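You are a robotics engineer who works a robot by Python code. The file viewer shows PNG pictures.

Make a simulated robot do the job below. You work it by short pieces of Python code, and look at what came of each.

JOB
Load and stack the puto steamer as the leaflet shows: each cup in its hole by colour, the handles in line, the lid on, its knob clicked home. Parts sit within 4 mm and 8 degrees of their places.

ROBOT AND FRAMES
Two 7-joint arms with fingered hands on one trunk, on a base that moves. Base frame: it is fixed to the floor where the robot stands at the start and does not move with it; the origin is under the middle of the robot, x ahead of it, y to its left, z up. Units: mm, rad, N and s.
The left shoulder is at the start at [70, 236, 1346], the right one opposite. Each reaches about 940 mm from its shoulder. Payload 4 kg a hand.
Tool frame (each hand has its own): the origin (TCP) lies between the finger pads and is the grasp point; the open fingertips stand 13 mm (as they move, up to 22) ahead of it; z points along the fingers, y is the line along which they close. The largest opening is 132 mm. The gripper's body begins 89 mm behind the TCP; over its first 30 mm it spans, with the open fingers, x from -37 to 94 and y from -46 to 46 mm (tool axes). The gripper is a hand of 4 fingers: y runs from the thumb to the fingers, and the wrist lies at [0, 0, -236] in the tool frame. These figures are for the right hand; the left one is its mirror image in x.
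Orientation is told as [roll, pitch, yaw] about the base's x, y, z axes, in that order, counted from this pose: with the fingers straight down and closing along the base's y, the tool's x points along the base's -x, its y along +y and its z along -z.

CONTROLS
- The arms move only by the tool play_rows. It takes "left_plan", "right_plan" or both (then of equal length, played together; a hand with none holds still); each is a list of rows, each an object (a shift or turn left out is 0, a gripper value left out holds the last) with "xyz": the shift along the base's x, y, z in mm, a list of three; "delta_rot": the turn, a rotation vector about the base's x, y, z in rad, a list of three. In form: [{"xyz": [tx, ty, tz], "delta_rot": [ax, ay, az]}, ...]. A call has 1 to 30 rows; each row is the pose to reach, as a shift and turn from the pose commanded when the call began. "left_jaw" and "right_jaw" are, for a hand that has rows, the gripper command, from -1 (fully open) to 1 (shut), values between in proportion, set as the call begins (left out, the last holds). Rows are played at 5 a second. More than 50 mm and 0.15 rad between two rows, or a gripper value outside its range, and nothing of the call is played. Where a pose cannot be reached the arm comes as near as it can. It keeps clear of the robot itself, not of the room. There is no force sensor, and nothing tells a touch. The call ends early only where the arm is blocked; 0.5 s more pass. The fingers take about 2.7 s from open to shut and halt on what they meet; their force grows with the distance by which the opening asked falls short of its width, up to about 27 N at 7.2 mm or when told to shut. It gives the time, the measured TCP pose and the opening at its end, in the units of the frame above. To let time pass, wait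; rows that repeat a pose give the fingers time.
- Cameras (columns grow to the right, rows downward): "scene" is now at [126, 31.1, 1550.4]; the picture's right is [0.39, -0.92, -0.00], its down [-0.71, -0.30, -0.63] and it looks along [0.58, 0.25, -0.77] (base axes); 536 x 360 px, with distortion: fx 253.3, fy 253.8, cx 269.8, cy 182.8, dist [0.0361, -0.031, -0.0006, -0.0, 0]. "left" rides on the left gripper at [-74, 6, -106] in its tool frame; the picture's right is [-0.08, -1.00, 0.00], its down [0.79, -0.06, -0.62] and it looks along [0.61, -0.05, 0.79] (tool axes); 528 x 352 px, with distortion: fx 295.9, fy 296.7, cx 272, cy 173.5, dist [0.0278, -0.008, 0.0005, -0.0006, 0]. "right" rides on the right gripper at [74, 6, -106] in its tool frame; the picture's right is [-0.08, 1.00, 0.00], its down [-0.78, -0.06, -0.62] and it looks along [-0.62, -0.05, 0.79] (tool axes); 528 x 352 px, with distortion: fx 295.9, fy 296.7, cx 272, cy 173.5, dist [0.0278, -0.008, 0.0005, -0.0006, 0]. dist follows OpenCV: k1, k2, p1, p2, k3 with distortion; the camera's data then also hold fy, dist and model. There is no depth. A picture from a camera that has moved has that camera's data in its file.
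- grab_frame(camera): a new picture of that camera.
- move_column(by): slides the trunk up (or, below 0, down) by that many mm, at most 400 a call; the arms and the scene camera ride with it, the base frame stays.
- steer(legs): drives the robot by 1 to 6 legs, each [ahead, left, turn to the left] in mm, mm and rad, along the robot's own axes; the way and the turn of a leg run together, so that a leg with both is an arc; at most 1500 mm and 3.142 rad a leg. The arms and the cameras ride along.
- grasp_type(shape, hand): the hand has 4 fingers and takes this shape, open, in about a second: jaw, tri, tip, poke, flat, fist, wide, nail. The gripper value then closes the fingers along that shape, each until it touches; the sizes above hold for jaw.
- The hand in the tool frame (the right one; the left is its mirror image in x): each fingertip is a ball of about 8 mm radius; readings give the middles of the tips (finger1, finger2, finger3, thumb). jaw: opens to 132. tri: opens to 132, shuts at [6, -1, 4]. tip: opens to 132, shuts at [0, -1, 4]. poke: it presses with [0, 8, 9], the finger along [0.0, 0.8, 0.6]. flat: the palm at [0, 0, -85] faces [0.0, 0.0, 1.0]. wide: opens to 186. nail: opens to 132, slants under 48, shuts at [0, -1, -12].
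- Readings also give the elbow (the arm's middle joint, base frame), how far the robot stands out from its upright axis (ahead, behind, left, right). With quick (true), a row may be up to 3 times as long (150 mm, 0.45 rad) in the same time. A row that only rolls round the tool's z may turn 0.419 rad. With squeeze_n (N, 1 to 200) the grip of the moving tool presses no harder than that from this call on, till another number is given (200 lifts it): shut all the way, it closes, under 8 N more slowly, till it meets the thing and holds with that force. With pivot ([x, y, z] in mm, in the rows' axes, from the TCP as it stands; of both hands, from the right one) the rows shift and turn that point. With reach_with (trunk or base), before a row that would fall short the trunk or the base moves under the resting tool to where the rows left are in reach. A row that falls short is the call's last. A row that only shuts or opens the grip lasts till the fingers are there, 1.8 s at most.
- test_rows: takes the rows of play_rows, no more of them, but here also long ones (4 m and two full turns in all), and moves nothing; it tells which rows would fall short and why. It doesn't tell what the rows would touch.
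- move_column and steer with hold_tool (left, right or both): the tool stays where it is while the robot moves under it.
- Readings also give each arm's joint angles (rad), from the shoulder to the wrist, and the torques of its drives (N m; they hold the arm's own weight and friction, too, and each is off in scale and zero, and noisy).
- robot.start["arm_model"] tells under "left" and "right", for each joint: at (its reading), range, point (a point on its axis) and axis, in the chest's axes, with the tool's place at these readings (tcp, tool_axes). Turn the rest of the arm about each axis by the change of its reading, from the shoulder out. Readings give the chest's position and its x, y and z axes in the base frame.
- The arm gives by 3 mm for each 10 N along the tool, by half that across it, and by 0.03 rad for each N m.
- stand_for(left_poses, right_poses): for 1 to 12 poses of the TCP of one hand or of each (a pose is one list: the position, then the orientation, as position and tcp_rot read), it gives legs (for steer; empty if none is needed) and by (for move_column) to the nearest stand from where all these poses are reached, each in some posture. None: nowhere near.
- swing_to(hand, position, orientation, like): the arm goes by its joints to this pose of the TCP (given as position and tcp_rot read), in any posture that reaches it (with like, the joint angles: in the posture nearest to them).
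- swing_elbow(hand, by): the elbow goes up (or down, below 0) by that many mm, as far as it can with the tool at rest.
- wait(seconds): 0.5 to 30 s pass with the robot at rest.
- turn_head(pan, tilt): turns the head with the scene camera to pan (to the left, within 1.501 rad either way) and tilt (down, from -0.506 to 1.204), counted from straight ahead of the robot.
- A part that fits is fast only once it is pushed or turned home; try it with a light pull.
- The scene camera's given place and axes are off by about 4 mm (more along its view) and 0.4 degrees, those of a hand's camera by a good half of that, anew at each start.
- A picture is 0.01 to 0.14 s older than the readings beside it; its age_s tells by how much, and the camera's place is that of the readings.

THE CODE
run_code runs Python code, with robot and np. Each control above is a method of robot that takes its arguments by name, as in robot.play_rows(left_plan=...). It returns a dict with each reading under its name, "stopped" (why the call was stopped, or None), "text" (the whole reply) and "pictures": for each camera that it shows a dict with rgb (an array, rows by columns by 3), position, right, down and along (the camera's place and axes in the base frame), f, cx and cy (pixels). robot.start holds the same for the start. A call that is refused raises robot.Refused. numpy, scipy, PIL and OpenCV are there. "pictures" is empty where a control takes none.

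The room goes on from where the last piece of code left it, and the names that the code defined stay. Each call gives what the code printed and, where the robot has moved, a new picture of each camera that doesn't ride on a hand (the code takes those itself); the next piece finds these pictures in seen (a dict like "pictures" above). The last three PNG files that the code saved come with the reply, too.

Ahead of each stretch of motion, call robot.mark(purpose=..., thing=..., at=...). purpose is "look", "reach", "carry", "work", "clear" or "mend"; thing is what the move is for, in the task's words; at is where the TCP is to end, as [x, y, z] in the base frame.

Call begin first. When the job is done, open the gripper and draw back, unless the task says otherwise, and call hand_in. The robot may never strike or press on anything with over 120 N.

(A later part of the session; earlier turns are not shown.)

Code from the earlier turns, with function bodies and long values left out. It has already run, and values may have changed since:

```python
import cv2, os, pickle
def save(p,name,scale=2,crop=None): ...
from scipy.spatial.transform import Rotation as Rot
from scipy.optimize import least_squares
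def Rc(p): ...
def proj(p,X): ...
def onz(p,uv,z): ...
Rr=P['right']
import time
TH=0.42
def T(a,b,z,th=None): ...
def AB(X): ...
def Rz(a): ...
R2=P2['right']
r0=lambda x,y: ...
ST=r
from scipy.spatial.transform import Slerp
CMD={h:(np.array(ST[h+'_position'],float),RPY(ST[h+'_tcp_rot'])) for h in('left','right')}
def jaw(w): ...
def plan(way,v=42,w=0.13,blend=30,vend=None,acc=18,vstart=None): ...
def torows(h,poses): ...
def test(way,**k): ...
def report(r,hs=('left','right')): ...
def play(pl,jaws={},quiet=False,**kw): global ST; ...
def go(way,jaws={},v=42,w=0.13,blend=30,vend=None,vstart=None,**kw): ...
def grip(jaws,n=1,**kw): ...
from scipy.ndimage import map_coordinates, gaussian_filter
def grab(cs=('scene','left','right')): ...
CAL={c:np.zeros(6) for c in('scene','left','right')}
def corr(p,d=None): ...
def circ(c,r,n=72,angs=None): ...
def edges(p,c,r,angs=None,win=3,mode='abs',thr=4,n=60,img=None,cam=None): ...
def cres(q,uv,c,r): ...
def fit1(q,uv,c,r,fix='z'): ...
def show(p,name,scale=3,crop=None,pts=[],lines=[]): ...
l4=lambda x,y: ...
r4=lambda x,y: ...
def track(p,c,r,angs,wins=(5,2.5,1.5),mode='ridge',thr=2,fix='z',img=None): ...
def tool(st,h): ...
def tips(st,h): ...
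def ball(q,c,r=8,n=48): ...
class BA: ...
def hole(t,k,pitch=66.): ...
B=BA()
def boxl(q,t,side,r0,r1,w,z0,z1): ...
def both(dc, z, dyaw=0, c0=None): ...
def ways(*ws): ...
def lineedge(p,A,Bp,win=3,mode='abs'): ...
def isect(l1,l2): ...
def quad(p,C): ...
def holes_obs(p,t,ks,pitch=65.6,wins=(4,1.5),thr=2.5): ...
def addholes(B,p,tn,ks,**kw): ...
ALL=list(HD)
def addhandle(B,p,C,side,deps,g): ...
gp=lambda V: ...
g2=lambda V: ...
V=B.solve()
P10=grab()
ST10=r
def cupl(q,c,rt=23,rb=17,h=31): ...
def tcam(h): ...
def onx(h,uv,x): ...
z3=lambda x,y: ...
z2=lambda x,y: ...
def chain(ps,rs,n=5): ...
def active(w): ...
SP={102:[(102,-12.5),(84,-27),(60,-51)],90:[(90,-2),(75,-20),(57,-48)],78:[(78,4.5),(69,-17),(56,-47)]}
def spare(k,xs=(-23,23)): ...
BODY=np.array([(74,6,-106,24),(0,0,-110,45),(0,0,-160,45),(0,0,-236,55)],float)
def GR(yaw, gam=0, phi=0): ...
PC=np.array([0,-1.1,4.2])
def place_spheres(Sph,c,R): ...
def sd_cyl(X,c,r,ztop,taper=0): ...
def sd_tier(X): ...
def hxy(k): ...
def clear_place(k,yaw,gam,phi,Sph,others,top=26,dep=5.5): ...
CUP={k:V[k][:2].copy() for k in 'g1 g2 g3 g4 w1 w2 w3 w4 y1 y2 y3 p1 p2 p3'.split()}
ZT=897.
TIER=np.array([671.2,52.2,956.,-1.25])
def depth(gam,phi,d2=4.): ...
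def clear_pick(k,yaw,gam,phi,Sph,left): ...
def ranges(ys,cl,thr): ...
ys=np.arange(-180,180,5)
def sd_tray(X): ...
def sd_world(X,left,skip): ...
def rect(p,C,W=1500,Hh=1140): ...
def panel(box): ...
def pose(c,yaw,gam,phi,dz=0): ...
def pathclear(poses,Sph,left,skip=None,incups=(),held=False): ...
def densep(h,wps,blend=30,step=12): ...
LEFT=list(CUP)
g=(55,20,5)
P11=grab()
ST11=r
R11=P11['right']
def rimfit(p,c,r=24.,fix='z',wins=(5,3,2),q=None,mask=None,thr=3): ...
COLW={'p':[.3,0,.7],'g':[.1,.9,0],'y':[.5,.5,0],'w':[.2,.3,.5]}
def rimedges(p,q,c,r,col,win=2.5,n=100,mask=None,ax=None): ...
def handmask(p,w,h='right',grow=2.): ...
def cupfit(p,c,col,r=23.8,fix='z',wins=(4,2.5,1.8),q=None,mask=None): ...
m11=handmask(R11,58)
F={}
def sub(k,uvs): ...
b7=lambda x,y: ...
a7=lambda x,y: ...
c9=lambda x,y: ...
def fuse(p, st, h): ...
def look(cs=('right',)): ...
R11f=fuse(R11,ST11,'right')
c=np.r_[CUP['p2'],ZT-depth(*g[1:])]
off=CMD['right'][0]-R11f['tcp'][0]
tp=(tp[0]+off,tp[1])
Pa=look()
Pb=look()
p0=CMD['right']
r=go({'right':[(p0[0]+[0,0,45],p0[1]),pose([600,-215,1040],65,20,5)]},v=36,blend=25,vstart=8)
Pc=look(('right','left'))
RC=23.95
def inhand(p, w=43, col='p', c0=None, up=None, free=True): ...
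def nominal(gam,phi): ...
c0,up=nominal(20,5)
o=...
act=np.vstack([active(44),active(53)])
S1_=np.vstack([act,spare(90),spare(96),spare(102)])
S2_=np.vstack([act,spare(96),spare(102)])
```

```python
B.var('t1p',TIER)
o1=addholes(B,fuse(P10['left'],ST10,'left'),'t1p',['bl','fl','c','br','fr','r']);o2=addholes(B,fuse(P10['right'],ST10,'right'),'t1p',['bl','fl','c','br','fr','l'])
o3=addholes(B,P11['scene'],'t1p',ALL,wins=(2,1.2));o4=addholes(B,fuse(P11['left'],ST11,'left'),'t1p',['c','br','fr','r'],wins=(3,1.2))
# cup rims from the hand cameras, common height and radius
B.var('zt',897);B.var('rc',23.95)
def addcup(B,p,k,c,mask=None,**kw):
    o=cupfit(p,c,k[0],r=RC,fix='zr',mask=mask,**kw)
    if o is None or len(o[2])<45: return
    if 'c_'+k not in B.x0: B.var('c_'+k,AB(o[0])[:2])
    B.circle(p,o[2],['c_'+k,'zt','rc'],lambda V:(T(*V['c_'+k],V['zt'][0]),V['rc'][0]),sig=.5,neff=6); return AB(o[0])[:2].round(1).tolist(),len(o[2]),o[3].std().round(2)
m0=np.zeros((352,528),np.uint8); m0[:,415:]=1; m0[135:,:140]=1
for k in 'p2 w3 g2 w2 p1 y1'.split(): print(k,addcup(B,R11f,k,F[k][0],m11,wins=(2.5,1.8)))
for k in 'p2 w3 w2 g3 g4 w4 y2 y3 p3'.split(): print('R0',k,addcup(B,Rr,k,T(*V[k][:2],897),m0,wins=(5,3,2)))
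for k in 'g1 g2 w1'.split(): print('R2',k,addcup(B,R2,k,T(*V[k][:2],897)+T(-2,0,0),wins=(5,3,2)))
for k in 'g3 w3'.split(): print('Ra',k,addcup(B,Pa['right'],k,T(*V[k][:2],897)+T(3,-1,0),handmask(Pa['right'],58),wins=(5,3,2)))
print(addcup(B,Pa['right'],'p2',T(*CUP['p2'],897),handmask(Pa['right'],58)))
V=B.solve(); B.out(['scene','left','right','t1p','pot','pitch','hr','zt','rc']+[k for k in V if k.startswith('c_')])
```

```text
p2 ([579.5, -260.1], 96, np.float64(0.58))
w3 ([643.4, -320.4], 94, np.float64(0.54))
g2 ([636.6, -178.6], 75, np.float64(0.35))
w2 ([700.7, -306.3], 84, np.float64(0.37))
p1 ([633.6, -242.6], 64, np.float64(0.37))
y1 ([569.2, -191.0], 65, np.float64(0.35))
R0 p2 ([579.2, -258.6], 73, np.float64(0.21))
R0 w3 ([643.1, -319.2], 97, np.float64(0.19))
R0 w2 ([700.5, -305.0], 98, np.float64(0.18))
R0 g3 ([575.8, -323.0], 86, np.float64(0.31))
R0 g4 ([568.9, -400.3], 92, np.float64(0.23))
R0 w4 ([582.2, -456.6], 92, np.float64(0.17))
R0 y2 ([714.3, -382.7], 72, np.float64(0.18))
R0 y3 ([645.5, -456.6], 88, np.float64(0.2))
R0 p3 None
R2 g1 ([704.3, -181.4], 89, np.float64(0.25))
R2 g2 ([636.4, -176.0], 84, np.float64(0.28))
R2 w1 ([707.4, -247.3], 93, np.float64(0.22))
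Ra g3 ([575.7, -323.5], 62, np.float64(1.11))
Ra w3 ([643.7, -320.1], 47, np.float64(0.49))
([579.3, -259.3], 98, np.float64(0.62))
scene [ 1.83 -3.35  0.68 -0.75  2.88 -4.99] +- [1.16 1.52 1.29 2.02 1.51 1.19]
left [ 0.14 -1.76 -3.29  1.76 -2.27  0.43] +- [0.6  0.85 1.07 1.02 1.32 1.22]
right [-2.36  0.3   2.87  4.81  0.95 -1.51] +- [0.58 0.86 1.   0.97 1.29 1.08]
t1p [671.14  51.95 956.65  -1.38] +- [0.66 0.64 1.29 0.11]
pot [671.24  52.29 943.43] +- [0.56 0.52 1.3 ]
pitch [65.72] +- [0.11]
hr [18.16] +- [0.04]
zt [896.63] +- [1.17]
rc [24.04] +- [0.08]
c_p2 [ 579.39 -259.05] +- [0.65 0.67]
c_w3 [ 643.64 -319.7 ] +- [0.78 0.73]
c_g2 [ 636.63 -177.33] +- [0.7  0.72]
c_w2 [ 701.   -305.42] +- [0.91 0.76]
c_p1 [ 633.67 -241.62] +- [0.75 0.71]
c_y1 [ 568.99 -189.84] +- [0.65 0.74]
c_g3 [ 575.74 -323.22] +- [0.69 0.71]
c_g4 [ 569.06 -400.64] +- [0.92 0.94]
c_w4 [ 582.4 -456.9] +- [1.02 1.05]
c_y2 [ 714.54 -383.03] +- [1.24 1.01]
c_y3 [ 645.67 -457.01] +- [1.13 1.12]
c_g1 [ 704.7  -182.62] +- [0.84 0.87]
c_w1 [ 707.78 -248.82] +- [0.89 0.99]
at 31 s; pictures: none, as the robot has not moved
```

```python
for c_ in CAL: CAL[c_]=V[c_].copy()
TIER=V['t1p'].copy(); ZT=V['zt'][0]; RC=V['rc'][0]; PITCH=V['pitch'][0]; CT=24.
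for k in CUP:
    CUP[k]=V['c_'+k].copy() if 'c_'+k in V else V[k][:2]+[2.5,-1]
IH=inhand(Pb['right'],43,'p',c0,up,False); print(IH[:3])
def placepose(k,yaw,gam,phi,dz,ih):
    R=Rz(TH)@GR(yaw+TIER[3],gam,phi); foot=ih[0]-28*ih[1]
    return (hole(TIER,k,PITCH)+[0,0,-4+dz]-R@foot,R)
def cupspheres(ih):
    u=ih[1]; x=np.cross([0,1,0],u);x/=np.linalg.norm(x);y=np.cross(u,x); t=np.linspace(0,2*np.pi,16,endpoint=False)
    return np.vstack([np.c_[ih[0]-dz*u+(rr-1)*(np.cos(t)[:,None]*x+np.sin(t)[:,None]*y),np.ones(16)] for dz,rr in((1,24),(12,22.4),(23,20.6),(31,16))])
gp_=('l',120,20,5)
way={'right':[placepose(*gp_,68,IH),placepose(*gp_,16,IH)]}
Sph=np.vstack([S1_,BODY,cupspheres(IH)])
print(pathclear(densep('right',way['right'],22),Sph,[k for k in LEFT if k!='p2']).round())
r=test(way,blend=22)
```

```text
(array([-3.13,  0.13,  0.99]), array([-0.34,  0.08, -0.94]), array([-0.,  0.]))
[44. 44. 44. 44. 44. 44. 44. 44. 44. 42. 37. 33. 31. 23. 19. 18. 18. 19. 19. 21. 27. 35. 43. 44. 48. 46. 46. 44. 44. 44. 44. 44. 44. 36. 33. 32. 31. 30. 30.
 29. 28. 27. 26. 25. 24. 23. 22. 22. 21. 20. 19. 17. 16. 15. 14. 13. 12. 12. 11. 10. 10. 10.  9.  9.  9.  8.  8.  8.]
12 rows: every row is in reach
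right fingertips at the last pose, as now bent (base frame): [[534.0, 291.0, 1000.0], [550.0, 357.0, 994.0], [500.0, 319.0, 1014.0], [586.0, 405.0, 990.0]]
at 31 s; pictures: scene
```

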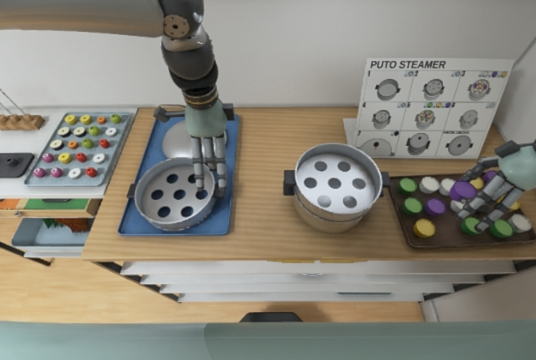

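```python
def simrows(h,rows,n=5,sm=7):
    ps=np.array([CMD[h][0]]+[r_[0] for r_ in rows]); sl=Slerp(np.arange(len(ps)),Rot.from_matrix(np.array([CMD[h][1]]+[r_[1] for r_ in rows])))
    t=np.linspace(0,len(ps)-1,n*(len(ps)-1)+1); Pp=np.stack([np.interp(t,np.arange(len(ps)),ps[:,i]) for i in range(3)],1)
    pad=np.vstack([Pp[:1]]*sm+[Pp]+[Pp[-1:]]*sm); tt=np.r_[[0]*sm,t,[t[-1]]*sm]; k=np.ones(sm)/sm
    Ps=np.stack([np.convolve(pad[:,i],k,'valid') for i in range(3)],1); ts=np.clip(np.convolve(tt,k,'valid'),0,t[-1])
    return list(zip(Ps,sl(ts).as_matrix()))
pl=plan(way,blend=22,vend=7)
print(pathclear(simrows('right',pl['right']),Sph,[k for k in LEFT if k!='p2']).round())
r=play(pl); print(r['right_fingertips']); LEFT.remove('p2')
Pd=look(('right','left','scene'))
save(Pd['right'],'a.png',3); save(Pd['left'],'b.png',6,(150,200,380,352))
```

```text
[44. 44. 44. 44. 44. 44. 44. 44. 44. 44. 44. 44. 44. 44. 44. 44. 44. 44. 44. 44. 42. 38. 34. 32. 29. 23. 19. 18. 18. 18. 19. 19. 20. 24. 29. 36. 43. 44. 44.
 47. 46. 46. 46. 44. 44. 44. 44. 44. 44. 44. 44. 40. 35. 32. 28. 25. 23. 20. 17. 15. 13. 11. 10. 10.  9.  9.  9.  8.  8.  8.  8.  8.  8.  8.]
right abz [675.26 115.93 997.7 ] err [0.77 1.05 1.2 ] rot err [-5.  1. -2.] open 42.4
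t 34.0 stopped None chest [ 172.46  226.79 1344.9 ]
[[23.3, 87.2, 0.1], [-0.3, 29.5, 4.7], [-23.4, 87.8, -0.9], [0.9, -30.9, 3.1]]
at 34 s; pictures: scene, a.png, b.png
```

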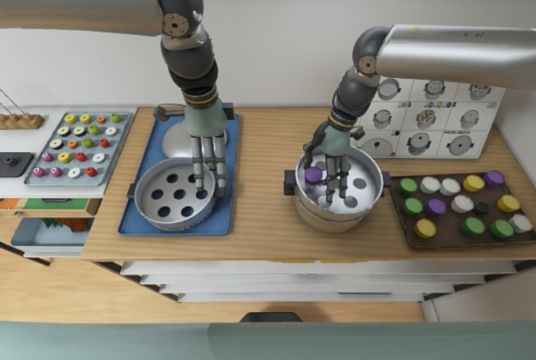

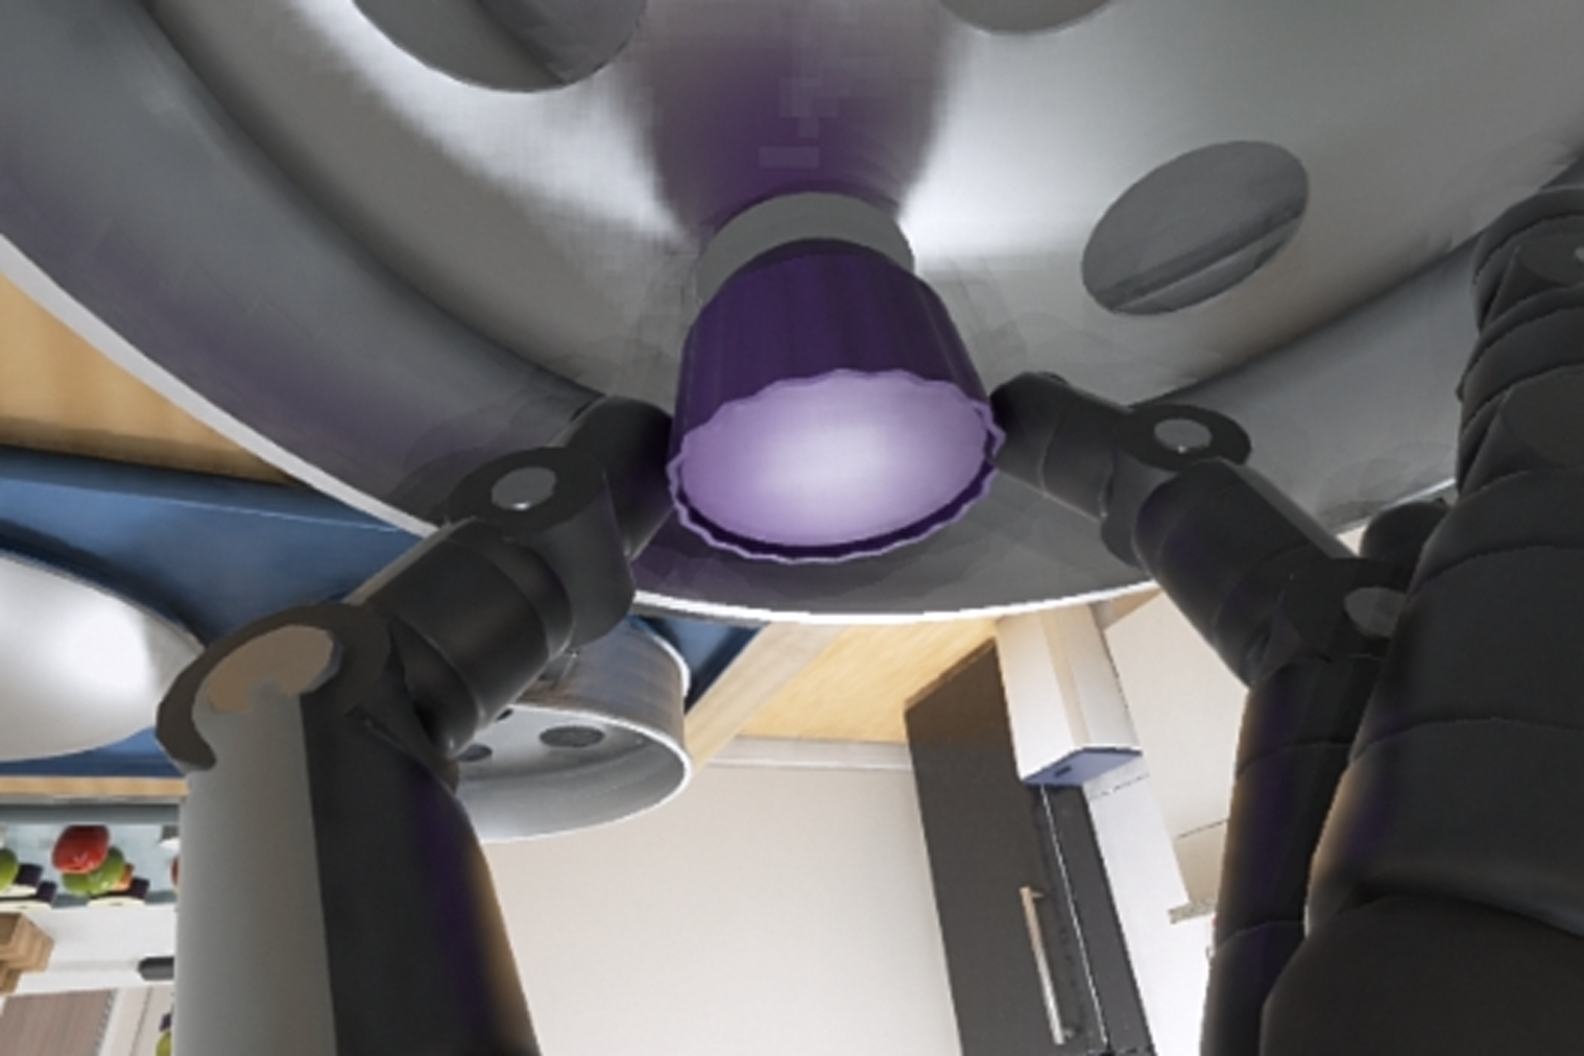

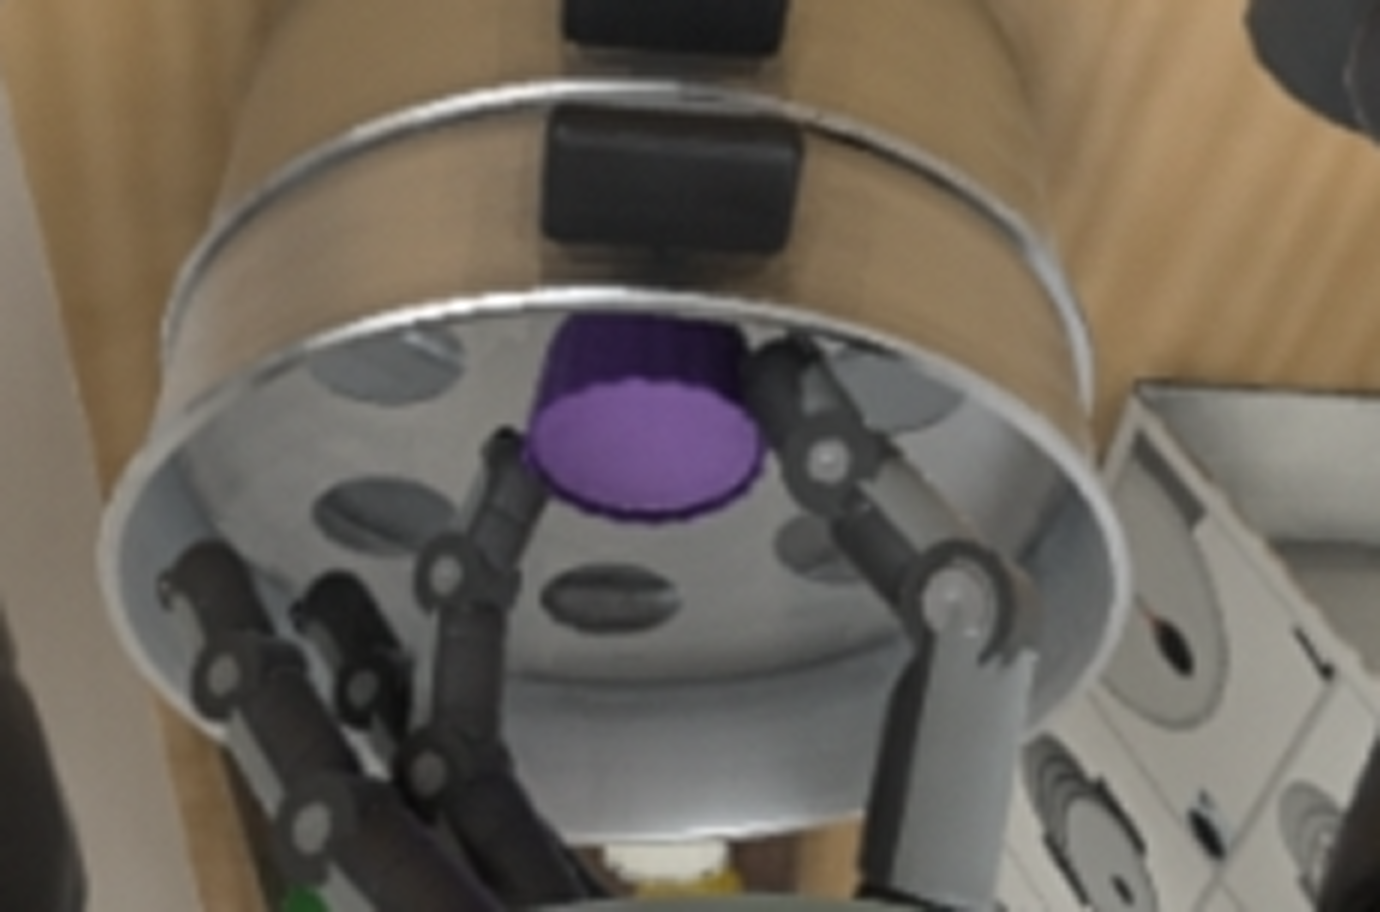

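```python
def rimedges(p,q,c,r,col,win=2.5,n=100,mask=None,ax=None,mode=None):
    rgb=gaussian_filter(p['rgb'].astype(float),(.5,.5,0)); Hh,W=rgb.shape[:2]
    im={'p':lambda:(rgb[...,2]-rgb[...,1])*1.5+(rgb[...,0]-rgb[...,1])*.5+.25*rgb[...,2],'g':lambda:(rgb[...,1]-rgb[...,0])*1.5+.5*(rgb[...,1]-rgb[...,2])+.25*rgb[...,1],'y':lambda:(rgb[...,1]-rgb[...,2])*1.2+.4*rgb[...,1],'w':lambda:rgb@np.array(COLW['w'])}[col]() if mode=='chroma' else rgb@np.array(COLW[col])
    t=np.linspace(0,2*np.pi,n,endpoint=False); D=np.c_[np.cos(t),np.sin(t),0*t]
    U=proj(q,c+r*D); Tn=np.roll(U,-1,0)-np.roll(U,1,0); Nn=np.c_[Tn[:,1],-Tn[:,0]]; Nn/=np.linalg.norm(Nn,axis=1)[:,None]
    Nn*=np.sign(((U-proj(q,c))*Nn).sum(1))[:,None]
    sc=p['f']/np.linalg.norm(c-q['position']); wp=max(1.6,win*sc); s=np.arange(-wp,wp+.01,.1)
    xy=U[:,None]+s[None,:,None]*Nn[:,None]; pr=map_coordinates(im,[xy[...,1],xy[...,0]],order=3,mode='nearest'); g=-np.gradient(pr,.1,axis=1); out=[]
    for i in range(n):
        if xy[i].min()<1 or xy[i,:,0].max()>W-2 or xy[i,:,1].max()>Hh-2: continue
        if mask is not None and mask[xy[i,:,1].round().astype(int),xy[i,:,0].round().astype(int)].any(): continue
        gi=g[i]; pk=np.where((gi[1:-1]>gi[:-2])&(gi[1:-1]>=gi[2:])&(gi[1:-1]>max(4,.22*gi.max())))[0]+1
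        if len(pk): out.append(xy[i,pk[-1]])
    return np.array(out).reshape(-1,2)
def inhand(p,col,c0,up,wins=(3,2,1.2),w=43,sr=.6):
    q=tcam('right'); m=handmask(p,w,grow=-2.5); c=np.array(c0,float); up=np.array(up,float)
    def ax(u):
        u=u/np.linalg.norm(u); x=np.cross([0,1,0],u); x/=np.linalg.norm(x); return np.c_[x,np.cross(u,x),u]
    A0=ax(up); x=np.r_[c,0,0]
    def loc(x):
        A=Rot.from_rotvec([x[3],x[4],0]).as_matrix()@A0; qq=dict(q); qq['position']=(q['position']-x[:3])@A; qq['right'],qq['down'],qq['along']=Rc(q)@A; return qq,A
    for w_ in wins:
        qq,A=loc(x); e=rimedges(p,qq,np.zeros(3),RC,col,w_,n=160,mask=m)
        s=least_squares(lambda x:np.r_[cres(loc(x)[0],e,np.zeros(3),RC),x[3:]*30,(x[:3]-c)*sr],x,loss='soft_l1',f_scale=1.); x=s.x
    qq,A=loc(x); return x[:3],A[:,2],np.degrees(x[3:]),len(e),[proj(qq,circ([0,0,-dz],rr)) for dz,rr in((0,RC),(24,20.6),(32,16))],e
def tierfit(p,ks,mask=None,wins=(6,3,1.5),t0=None,full=False):
    # tier pose (a,b,z,yaw) as seen in this one picture, from hole edges
    q=corr(p); t0=np.array(TIER if t0 is None else t0); t=t0.copy()
    for w_ in wins:
        E={}
        for k in ks:
            e=edges(p,hole(t,k,PITCH),18.16,win=w_,n=72,thr=2.,cam=q)
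            if mask is not None and len(e): e=e[mask[e[:,1].round().astype(int),e[:,0].round().astype(int)]==0]
            if len(e)>5: E[k]=e
        f=lambda t:np.r_[np.concatenate([cres(q,e,hole(t,k,PITCH),18.16) for k,e in E.items()]),(t-t0)*[.3,.3,.8,2]]
        s=least_squares(f,t,loss='cauchy',f_scale=.7); t=s.x
    return t,E,np.median(abs(s.fun))
def hull(Us,shape=(352,528),grow=3):
    m=np.zeros(shape,np.uint8); cv2.fillConvexPoly(m,cv2.convexHull(np.vstack(Us).round().astype(np.int32)),1); return cv2.dilate(m,np.ones((2*grow+1,)*2,np.uint8))
def hovercheck(p,k,ih,inc,name='a.png',w=43):
    q=corr(p); m=handmask(p,w,grow=2)|hull(ih[4]); pt,Rt=p['tcp']
    for o in inc:
        h_=hole(TIER,o,PITCH); m|=hull([proj(q,circ(h_+[0,0,24],26)),proj(q,circ(h_,23))])
    # holes hidden by the near wall are left out
    ks=[o for o in ALL if o not in inc]
    yy,xx=np.mgrid[0:352:1,0:528:1]; X=onz(q,np.c_[xx.ravel(),yy.ravel()][::1],TIER[2]+39.3); rr=np.hypot(*(X[:,:2]-T(*TIER[:3])[:2]).T).reshape(352,528); m|=(rr>104).astype(np.uint8)
    t,E,res=tierfit(p,ks,m)
    foot=pt+Rt@(ih[0]-30*ih[1]); d=hole(t,k,PITCH)-foot
    print('tier seen',t,'dt',t-TIER,'res',round(res,2),{o:len(e) for o,e in E.items()},'| hole-foot',AB(d+[0,0,2]),'tilt',np.degrees(AB(Rt@ih[1])[:2]))
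    show(p,name,3,pts=list(E.values())+[ih[5]],lines=ih[4]+[proj(q,circ(hole(t,o,PITCH),18.16)) for o in E])
    return d+[0,0,2],t
IH=inhand(Pd['right'],'p',c0,up); print(IH[:4])
d,t_=hovercheck(Pd['right'],'l',IH,[])
```

```text
(array([-3.05,  0.48,  1.09]), array([-0.36,  0.08, -0.93]), array([0.12, 0.99]), 139)
tier seen [671.53  53.64 955.98  -0.83] dt [ 0.38  1.68 -0.67  0.54] res 0.42 {'c': 14, 'l': 32, 'bl': 26, 'fl': 72} | hole-foot [-0.76  1.57 -9.48] tilt [-0.53  1.06]
at 34 s; pictures: a.png
```

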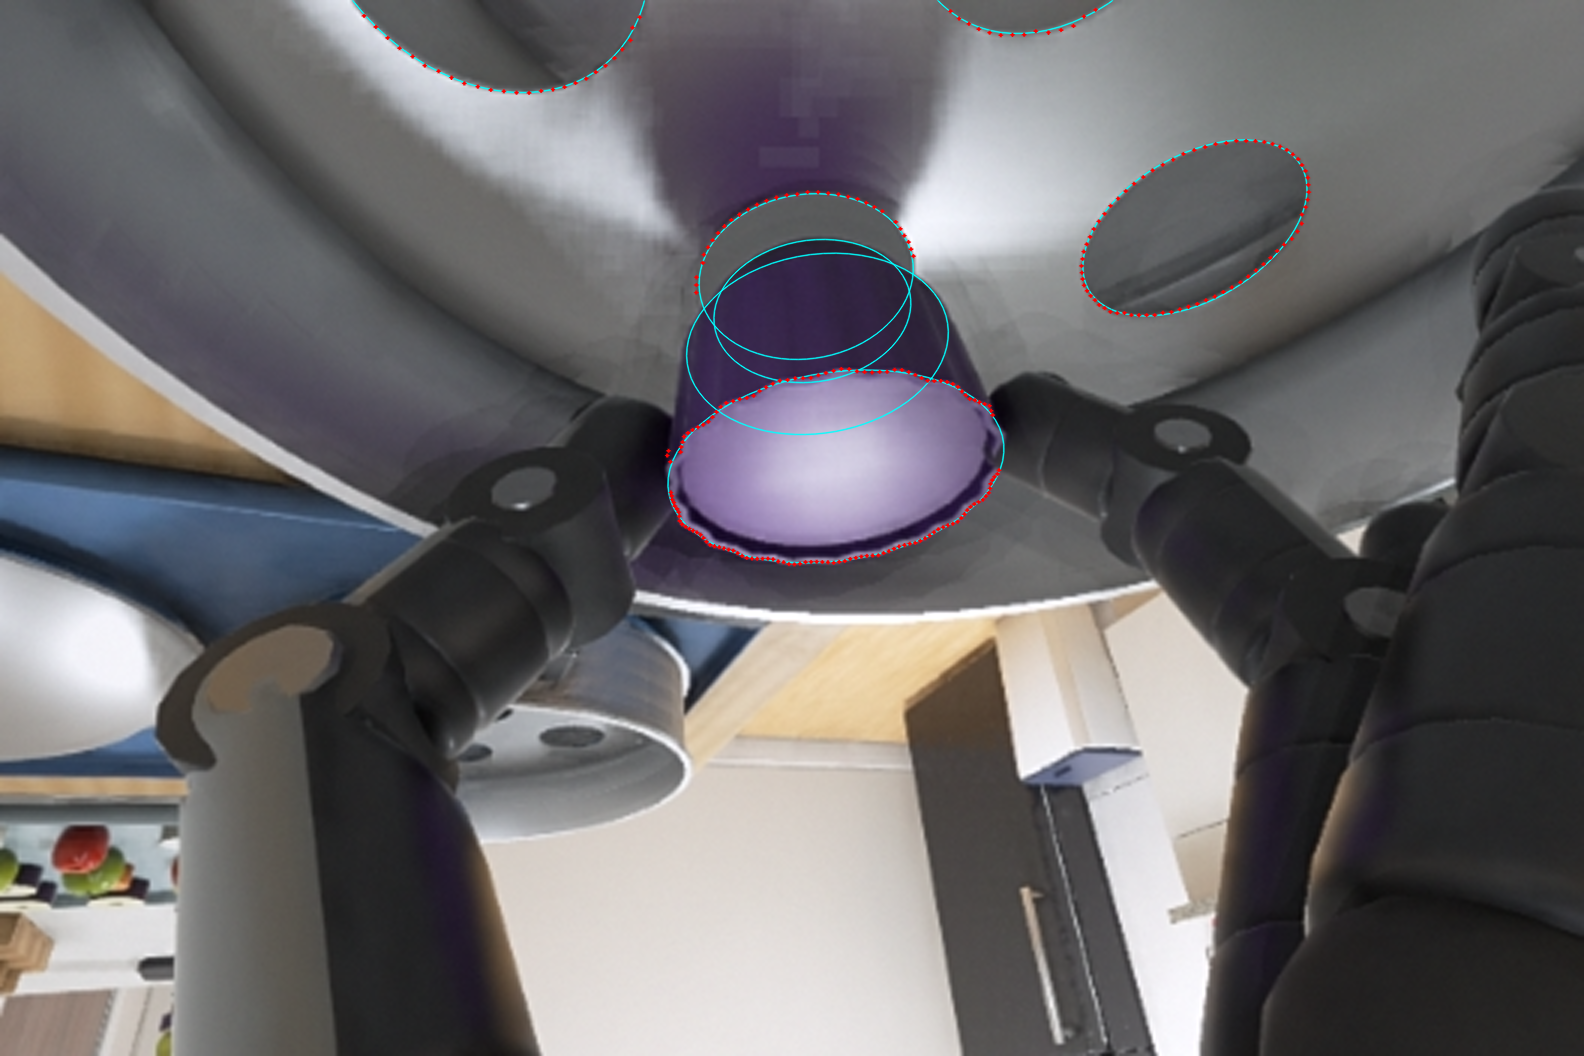

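```python
def seat(d,gap=.7,lat=1.):
    p0,Rr_=CMD['right']; dl=np.r_[d[:2]*lat,0]; dz=d[2]-8+gap
    return go({'right':[(p0+dl+[0,0,min(0,d[2]+4)],Rr_),(p0+dl+[0,0,dz],Rr_)]},v=7,blend=2,vend=3)
r=seat(d); print(r['right_fingertips'])
Pe=look(('right','left'))
r=grip({'right':jaw(54)}); print(r['right_fingertips'])
Pf=look(('right','left'))
save(np.vstack([np.hstack([Pe['right']['rgb'],Pf['right']['rgb']])]),'a.png',1.5)
save(np.hstack([Pe['left']['rgb'][220:,160:350],Pf['left']['rgb'][220:,160:350]]),'b.png',4)
def seatcheck(p,k,col,inc,name=None):
    q=corr(p); m=handmask(p,54,grow=-1); c=hole(TIER,k,PITCH)+[0,0,24]
    o=cupfit(p,c,col,r=RC,fix='r',wins=(3,2,1.2),mask=m); print('cup rim - nominal',AB(o[0]-c),len(o[2]))
seatcheck(Pe['right'],'l','p',[]);seatcheck(Pf['right'],'l','p',[])
```

```text
right abz [673.74 116.94 979.  ] err [ 0.01  0.49 -0.72] rot err [-3. -2. -7.] open 43.1
t 35.1 stopped None chest [ 172.42  226.7  1344.9 ]
[[22.9, 93.9, -5.7], [-0.3, 29.5, 4.7], [-23.1, 95.2, -6.0], [0.9, -30.9, 3.1]]
right abz [673.78 117.03 979.4 ] err [ 0.05  0.58 -0.32] rot err [-3. -2. -7.] open 53.3
t 36.6 stopped None chest [ 172.37  226.83 1344.9 ]
[[22.7, 99.9, -9.9], [0.3, 33.5, 5.3], [-23.6, 98.3, -9.2], [-0.6, -35.8, 3.5]]
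cup rim - nominal [-2.37  3.37 -2.82] 99
cup rim - nominal [-1.58  1.89 -2.68] 100
at 37 s; pictures: scene, a.png, b.png
```

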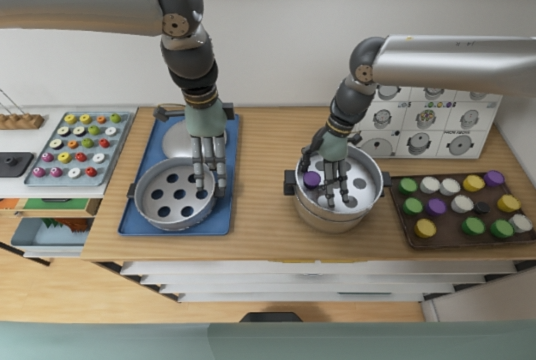

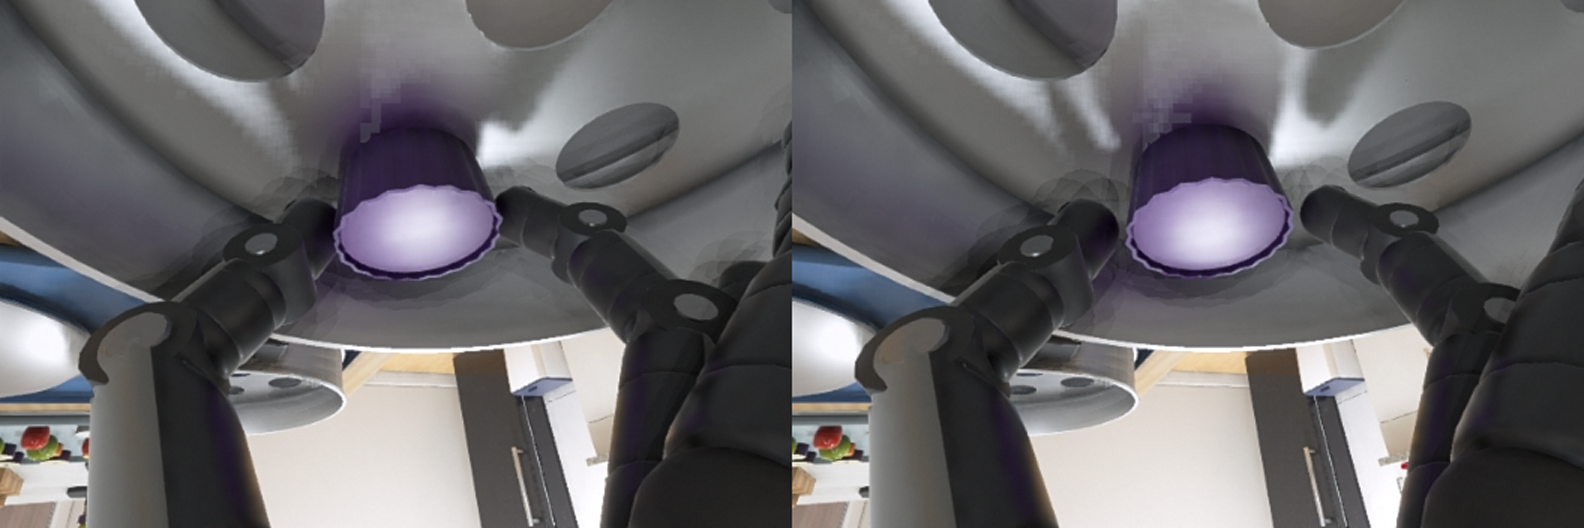

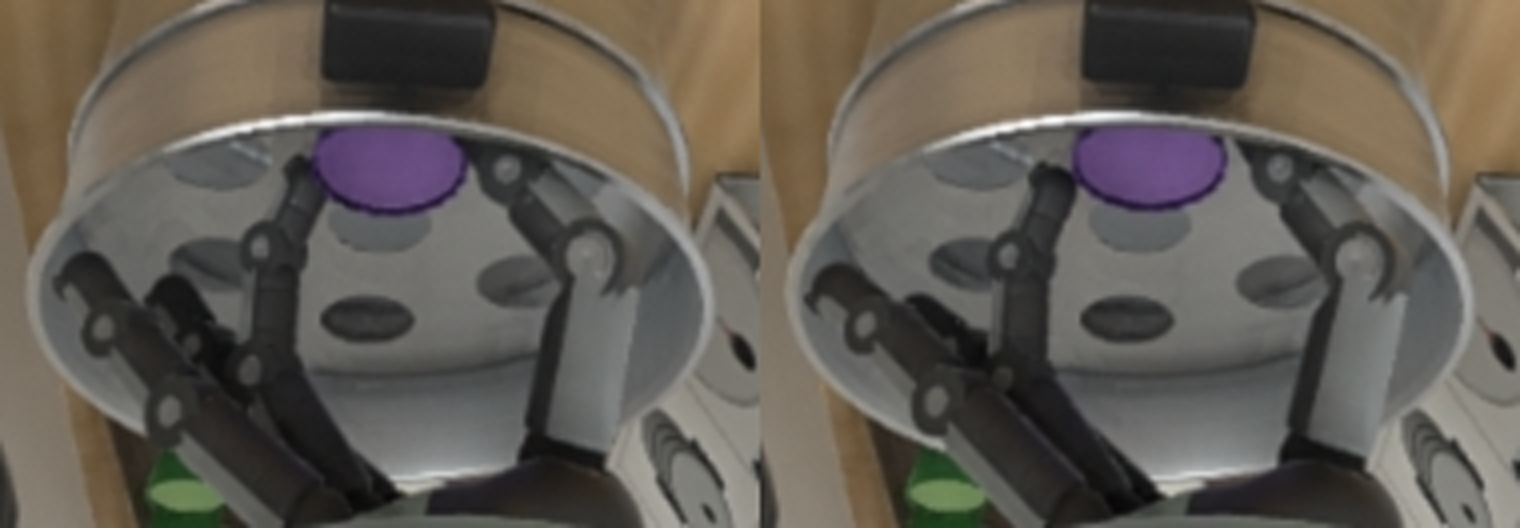

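```python
import itertools
GAMS=np.arange(-35,36,5); PHIS=np.array([0,2,4,6,8,10]); YS=np.arange(-180,180,5)
CFG=np.array([(y,g_,p_) for g_ in GAMS for p_ in PHIS for y in YS],float)
RR=np.array([GR(*c_) for c_ in CFG]); DEP=np.array([depth(c_[1],c_[2]) for c_ in CFG])
def prune(Sph): return Sph[(Sph[:,2]>-62)|(Sph[:,3]>20)]
def ptable(Sph,top=24.2):
    Sph=prune(Sph); X0=np.einsum('nij,kj->nki',RR,Sph[:,:3]-PC); X0[...,2]+=(top-DEP)[:,None]; out={}
    for k in ALL:
        X=X0+np.r_[hxy(k),0]; out[k]={'wall':(sd_tier(X)-Sph[:,3]).min(1)}
        for o in ALL:
            if o!=k: out[k][o]=(sd_cyl(X,hxy(o),24.3,24,.12)-Sph[:,3]).min(1)
    return out
act=np.vstack([active(44),active(53)])
PT1=ptable(np.vstack([act,spare(90),spare(96),spare(102)])); PT2=ptable(np.vstack([act,spare(96),spare(102)]))
def pcl(PT,k,occ): return np.min([PT[k]['wall']]+[PT[k][o] for o in occ],0)
def bestorder(PT,occ0,phimax=10):
    from functools import lru_cache
    pen=np.where(CFG[:,2]<=phimax,0,-99)
    @lru_cache(None)
    def f(occ):
        rem=[k for k in ALL if k not in occ]
        if not rem: return (99,0,())
        best=None
        for k in rem:
            cl=pcl(PT,k,occ)+pen; i=cl.argmax(); m,s_,seq=f(tuple(sorted(occ+(k,))))
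            cand=(min(m,round(cl[i],1)),s_+min(cl[i],6),((k,round(cl[i],1),tuple(CFG[i].astype(int).tolist())),)+seq)
            if best is None or cand[:2]>best[:2]: best=cand
        return best
    return f(tuple(occ0))
for nm,PT in(('90',PT1),('96',PT2)):
    for pm in(10,8,6):
        print(nm,pm,[(a,float(b),c_) for a,b,c_ in bestorder(PT,['l'],pm)[2]])
    print(nm,'empty',[(a,float(b),c_) for a,b,c_ in bestorder(PT,[],10)[2]])
```

```text
90 10 [('c', 1.9, (-85, 0, 10)), ('bl', 6.7, (-180, -35, 2)), ('br', 6.7, (120, -35, 2)), ('fl', 6.7, (-180, 35, 2)), ('fr', 4.8, (-130, 35, 8)), ('r', 0.1, (-85, -25, 6))]
90 8 [('c', 1.2, (-130, 0, 8)), ('bl', 6.7, (-180, -35, 2)), ('br', 6.7, (120, -35, 2)), ('fl', 6.7, (-180, 35, 2)), ('fr', 4.8, (-130, 35, 8)), ('r', 0.1, (-85, -25, 6))]
90 6 [('c', -1.3, (-20, 0, 6)), ('bl', 6.7, (-180, -35, 2)), ('br', 6.7, (120, -35, 2)), ('r', 6.7, (60, -35, 2)), ('fl', 2.8, (175, 25, 6)), ('fr', 0.1, (25, 25, 6))]
90 empty [('c', 1.9, (-160, 0, 10)), ('l', 6.7, (-120, -35, 2)), ('bl', 6.7, (-180, -35, 2)), ('br', 6.7, (120, -35, 2)), ('fl', 6.7, (-180, 35, 2)), ('fr', 4.8, (-130, 35, 8)), ('r', 0.1, (-85, -25, 6))]
96 10 [('c', 1.9, (-85, 0, 10)), ('bl', 6.7, (-180, -35, 2)), ('br', 6.7, (120, -35, 2)), ('r', 6.7, (60, -35, 2)), ('fr', 5.5, (10, -35, 8)), ('fl', 2.2, (-25, 25, 8))]
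96 8 [('c', 1.2, (-130, 0, 8)), ('bl', 6.7, (-180, -35, 2)), ('br', 6.7, (120, -35, 2)), ('r', 6.7, (60, -35, 2)), ('fr', 5.5, (10, -35, 8)), ('fl', 2.2, (-25, 25, 8))]
96 6 [('c', -1.3, (-20, 0, 6)), ('bl', 6.7, (-180, -35, 2)), ('br', 6.7, (120, -35, 2)), ('fl', 6.7, (-180, 35, 2)), ('r', 3.5, (70, -35, 6)), ('fr', 1.6, (35, 30, 6))]
96 empty [('c', 1.9, (-160, 0, 10)), ('l', 6.7, (-120, -35, 2)), ('bl', 6.7, (-180, -35, 2)), ('br', 6.7, (120, -35, 2)), ('r', 6.7, (60, -35, 2)), ('fr', 5.5, (10, -35, 8)), ('fl', 2.2, (-25, 25, 8))]
at 37 s; pictures: none, as the robot has not moved
```

```python
from functools import lru_cache
SPL=np.vstack([active(44),active(53),spare(90),spare(96),spare(102),BODY])
SPK=np.vstack([active(44),active(57),spare(90),spare(102),BODY])
GAPS=(1.0,3.5)
PTG={gp:ptable(SPL,23.5+gp) for gp in GAPS}
def ktable():
    Sph=prune(SPK); X0=np.einsum('nij,kj->nki',RR,Sph[:,:3]-PC); X0[...,2]+=(ZT-DEP)[:,None]; out={}
    for k in CUP:
        X=X0+np.r_[CUP[k],0]; out[k]={'wall':(sd_world(X,[],None)-Sph[:,3]).min(1)}
        wr=np.r_[CUP[k],ZT]+RR@np.array([0,0,-236.]); out[k]['reach']=np.linalg.norm(wr-[237,-10,1346],axis=1)
        for o in CUP:
            if o!=k and np.linalg.norm(CUP[o]-CUP[k])<170: out[k][o]=(sd_cyl(X,CUP[o],24.3,ZT,.12)-Sph[:,3]).min(1)
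    return out
KT=ktable()
shp=(len(GAMS),len(PHIS),len(YS)); YLO,YHI=-50,175
ypen=np.where((YS<YLO)|(YS>YHI),1e4,.35*abs(YS-75)); DY=abs(YS[:,None]-YS[None,:])*.65
gpen=(abs(GAMS)[:,None]*.5+(np.maximum(PHIS-4,0)**2*.8+PHIS*.5)[None,:])
def clpen(c,want): return np.where(c<1.5,1e4,np.maximum(want-c,0)**2*12)
@lru_cache(None)
def pickcost(k,left):
    cl=np.min([KT[k]['wall']]+[KT[k][o] for o in left if o in KT[k]],0)
    c=clpen(cl,6.5)+np.maximum(KT[k]['reach']-665,0)*6
    c=c.reshape(shp)+ypen; M=c[...,:,None]+DY; return M.min(2),M.argmin(2),cl.reshape(shp)
@lru_cache(None)
def placecost(k,occ):
    cs=[];cls=[]
    for gp in GAPS:
        cl=pcl(PTG[gp],k,occ); cs.append(clpen(cl,5.)+(gp-1)*10); cls.append(cl)
    cs=np.array(cs); i=cs.argmin(0); return cs.min(0).reshape(shp)+ypen,i.reshape(shp),np.array(cls)[i,np.arange(len(i))].reshape(shp)
def step(cup,left,k,occ):
    a,ai,acl=pickcost(cup,left); b,bi,bcl=placecost(k,occ); tot=a+b+gpen[...,None]; i=np.unravel_index(tot.argmin(),shp)
    return tot[i],dict(cup=cup,hole=k,gam=int(GAMS[i[0]]),phi=int(PHIS[i[1]]),ypick=int(YS[ai[i]]),yplace=int(YS[i[2]]),gap=GAPS[bi[i]],clpick=round(float(acl[i[0],i[1],ai[i]]),1),clplace=round(float(bcl[i]),1))
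def solveplan(colors,occ0,left0):
    @lru_cache(None)
    def f(occ,left):
        rem=[k for k in ALL if k not in occ]
        if not rem: return 0,()
        best=(1e9,())
        for k in rem:
            for cup in left:
                if cup[0]!=colors[k]: continue
                c_,s_=step(cup,left,k,occ)
                if c_>5e3: continue
                c2_,seq=f(tuple(sorted(occ+(k,))),tuple(x for x in left if x!=cup))
                if c_+c2_<best[0]: best=(c_+c2_,(s_,)+seq)
        return best
    return f(tuple(sorted(occ0)),tuple(left0))
COL1=dict(c='y',l='p',r='p',bl='w',br='w',fl='w',fr='w'); COL2=dict(c='p',l='y',r='y',bl='g',br='g',fl='g',fr='g')
INC=['l']; t0=time.time()
cost,PLAN=solveplan(COL1,INC,LEFT); print(cost,time.time()-t0)
for s_ in PLAN: print(s_)
```

```text
586.2521361939588 8.529295921325684
{'cup': 'y1', 'hole': 'c', 'gam': 0, 'phi': 10, 'ypick': 35, 'yplace': 35, 'gap': 3.5, 'clpick': 6.1, 'clplace': 4.2}
{'cup': 'w4', 'hole': 'bl', 'gam': -25, 'phi': 0, 'ypick': 145, 'yplace': 175, 'gap': 1.0, 'clpick': 6.5, 'clplace': 4.6}
{'cup': 'w1', 'hole': 'br', 'gam': -20, 'phi': 4, 'ypick': 130, 'yplace': 120, 'gap': 3.5, 'clpick': 6.0, 'clplace': 4.2}
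{'cup': 'p1', 'hole': 'r', 'gam': -30, 'phi': 2, 'ypick': 60, 'yplace': 60, 'gap': 1.0, 'clpick': 16.0, 'clplace': 5.0}
{'cup': 'w3', 'hole': 'fr', 'gam': -35, 'phi': 8, 'ypick': 30, 'yplace': 10, 'gap': 1.0, 'clpick': 8.0, 'clplace': 5.0}
{'cup': 'w2', 'hole': 'fl', 'gam': -25, 'phi': 10, 'ypick': 135, 'yplace': 145, 'gap': 3.5, 'clpick': 8.3, 'clplace': 2.6}
at 37 s; pictures: none, as the robot has not moved
```

```python
EOFF=np.array([0,0,0.])
def up_(ps,dz): return (ps[0]+[0,0,dz],ps[1])
def route(end,Sph,left,skip,inc,h0s,h1s,vend=7,vstart=10,Sph0=None):
    st=CMD['right']; best=None
    vc=lambda ps,S_:pathclear([up_(ps,z) for z in range(0,60,4)],S_,left,skip,inc).min()
    lim=min(vc(st,Sph),vc(end,Sph),8)-.7
    for h0 in h0s:
        for h1 in h1s:
            for bl in((45,45),(25,45),(45,25),(25,25)):
                way={'right':[up_(st,h0),up_(end,h1),end]}; pl=plan(way,blend=list(bl),vend=vend,vstart=vstart,v=44,w=.14)
                ps=simrows('right',pl['right'],n=3,sm=5); cl=pathclear(ps,Sph,left,skip,inc); Pp=np.array([p[0] for p in ps])
                far=(np.hypot(*(Pp-st[0])[:,:2].T)>20)&(np.hypot(*(Pp-end[0])[:,:2].T)>20)
                if cl.min()>=lim and cl[far].min()>=14:
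                    sc=len(pl['right'])+.002*(h0+h1)-.001*sum(bl)
                    if best is None or sc<best[0]: best=(sc,pl,(h0,h1,bl),cl.min(),cl[far].min())
                    break
    assert best,'no route'
    print('route',len(best[1]['right']),'rows',best[2],'clear',round(best[3],1),round(best[4],1)); return best[1]
def testpl(pl):
    r=robot.test_rows(**{h+'_plan':torows(h,pl[h][:30]) for h in pl}); t=r['text'].split('\n')
    ok='every row is in reach' in r['text']
    if not ok: print(r['text'])
    return ok
def pickpose(s): return pose(np.r_[CUP[s['cup']],ZT-depth(s['gam'],s['phi'])-0.3],s['ypick'],s['gam'],s['phi'])
NAME={'p':'purple','y':'yellow','w':'white','g':'green'}
HN={'c':'middle','l':'left','r':'right','bl':'back left','br':'back right','fl':'front left','fr':'front right'}
def plan_reach(s):
    # the cup just set down is left by going straight up, so it is not an obstacle to the open fingers
    Sph=np.vstack([active(57.5),spare(102),BODY])
    pl=route(pickpose(s),Sph,LEFT,s['cup'],INC,(50,70),(45,70,100,130),vend=6); assert testpl(pl); return pl
def do_reach(s,pl):
    robot.mark(purpose='reach',thing=NAME[s['cup'][0]]+' cup',at=list(pickpose(s)[0]))
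    r=play(pl,{'right':jaw(57.5)}); p=look()['right']; c0,up=nominal(s['gam'],s['phi'])
    ih=inhand(p,s['cup'][0],c0,up,wins=(4,2.5,1.5),w=57,sr=.3); dd=ih[0]-c0
    print('cup vs pinch: across %.1f along %.1f up %.1f'%(dd@np.cross([0,1,0],up)/np.linalg.norm(np.cross([0,1,0],up)),dd[1],dd@up),'n',ih[3],ih[2])
    show(p,'a.png',3,pts=[ih[5]],lines=ih[4]); return ih,p
s=PLAN[0]; pl=plan_reach(s)
```

```text
route 20 rows (70, 130, (45, 45)) clear 0.9 19.7
at 37 s; pictures: scene
```

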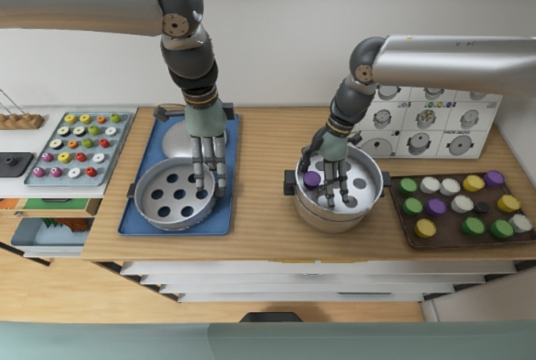

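```python
def route(end,Sph,left,skip,inc,h0s,h1s,vend=7,vstart=10,verbose=False):
    st=CMD['right']; best=None
    vc=lambda ps,S_:pathclear([up_(ps,z) for z in range(0,60,3)],S_,left,skip,inc).min()
    l0=min(vc(st,Sph),8)-.6; l1=min(vc(end,Sph),8)-.6
    for h0 in h0s:
        for h1 in h1s:
            for bl in((45,45),(25,45),(45,25),(25,25)):
                way={'right':[up_(st,h0),up_(end,h1),end]}; pl=plan(way,blend=list(bl),vend=vend,vstart=vstart,v=44,w=.14)
                ps=simrows('right',pl['right'],n=3,sm=5); cl=pathclear(ps,Sph,left,skip,inc); Pp=np.array([p[0] for p in ps])
                d0=np.linalg.norm(Pp-st[0],axis=1); d1=np.linalg.norm(Pp-end[0],axis=1); h0_=np.hypot(*(Pp-st[0])[:,:2].T); h1_=np.hypot(*(Pp-end[0])[:,:2].T)
                need=np.minimum(np.minimum(l0+h0_*.7,l1+h1_*.7),14)
                need=np.where(d0<d1,np.minimum(l0+h0_*.7,14),np.minimum(l1+h1_*.7,14))
                if (cl>=need).all():
                    sc=len(pl['right'])+.002*(h0+h1)-.001*sum(bl)
                    if best is None or sc<best[0]: best=(sc,pl,(h0,h1,bl),cl)
                    break
    assert best,'no route'
    print('route',len(best[1]['right']),'rows',best[2],'clear start %.1f end %.1f'%(l0+.6,l1+.6))
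    if verbose: print(best[3].round())
    return best[1]
for nm,S_ in(('f53',active(53)),('f57',active(57.5)),('sp',spare(102))): print(nm,pathclear([up_(CMD['right'],z) for z in range(0,30,3)],S_,LEFT,None,[]).round(1),pathclear([CMD['right']],S_,LEFT,None,INC).round(1))
def plan_reach(s,verbose=False):
    Sph=np.vstack([active(57.5),spare(102),BODY])
    pl=route(pickpose(s),Sph,LEFT,s['cup'],INC,(50,65,80),(45,70,100,130),vend=6,verbose=verbose); assert testpl(pl); return pl
pl=plan_reach(s,True)
```

```text
f53 [2.2 3.1 3.5 4.4 5.9 6.5 7.1 7.6 8.2 8.8] [1.5]
f57 [0.9 1.4 1.6 2.6 4.  4.6 5.2 5.8 6.4 7. ] [0.9]
sp [ 7.   9.4 12.  14.7 17.5 20.3 23.1 26.  28.9 31.8] [7.]
route 20 rows (65, 130, (45, 45)) clear start 0.9 end 5.8
[ 1.  1.  1.  1.  1.  2.  4.  5.  6.  9. 14. 21. 28. 36. 42. 43. 44. 44. 44. 44. 44. 53. 49. 44. 40. 37. 34. 32. 24. 19. 17. 19. 24. 28. 31. 37. 44. 44. 44.
 44. 44. 44. 44. 44. 44. 44. 44. 44. 44. 44. 44. 43. 35. 29. 24. 20. 18. 15. 13. 11.  9.  7.  7.  6.  6.  6.  6.]
at 37 s; pictures: scene
```

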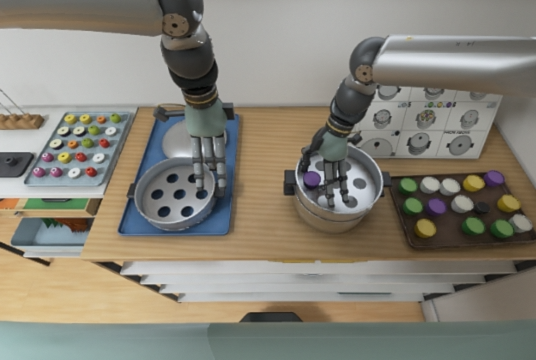

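```python
ih0,pa=do_reach(s,pl)
Pg=look(('left','scene')); save(Pg['left'],'b.png',6,(150,200,380,352))
```

```text
right abz [ 568.6  -189.85  892.4 ] err [-0.18 -0.31  0.15] rot err [2. 1. 1.] open 57.2
t 41.0 stopped None chest [ 172.09  225.2  1346.5 ]
cup vs pinch: across 0.2 along 0.6 up 0.3 n 160 [0.75 0.07]
at 41 s; pictures: scene, a.png, b.png
```

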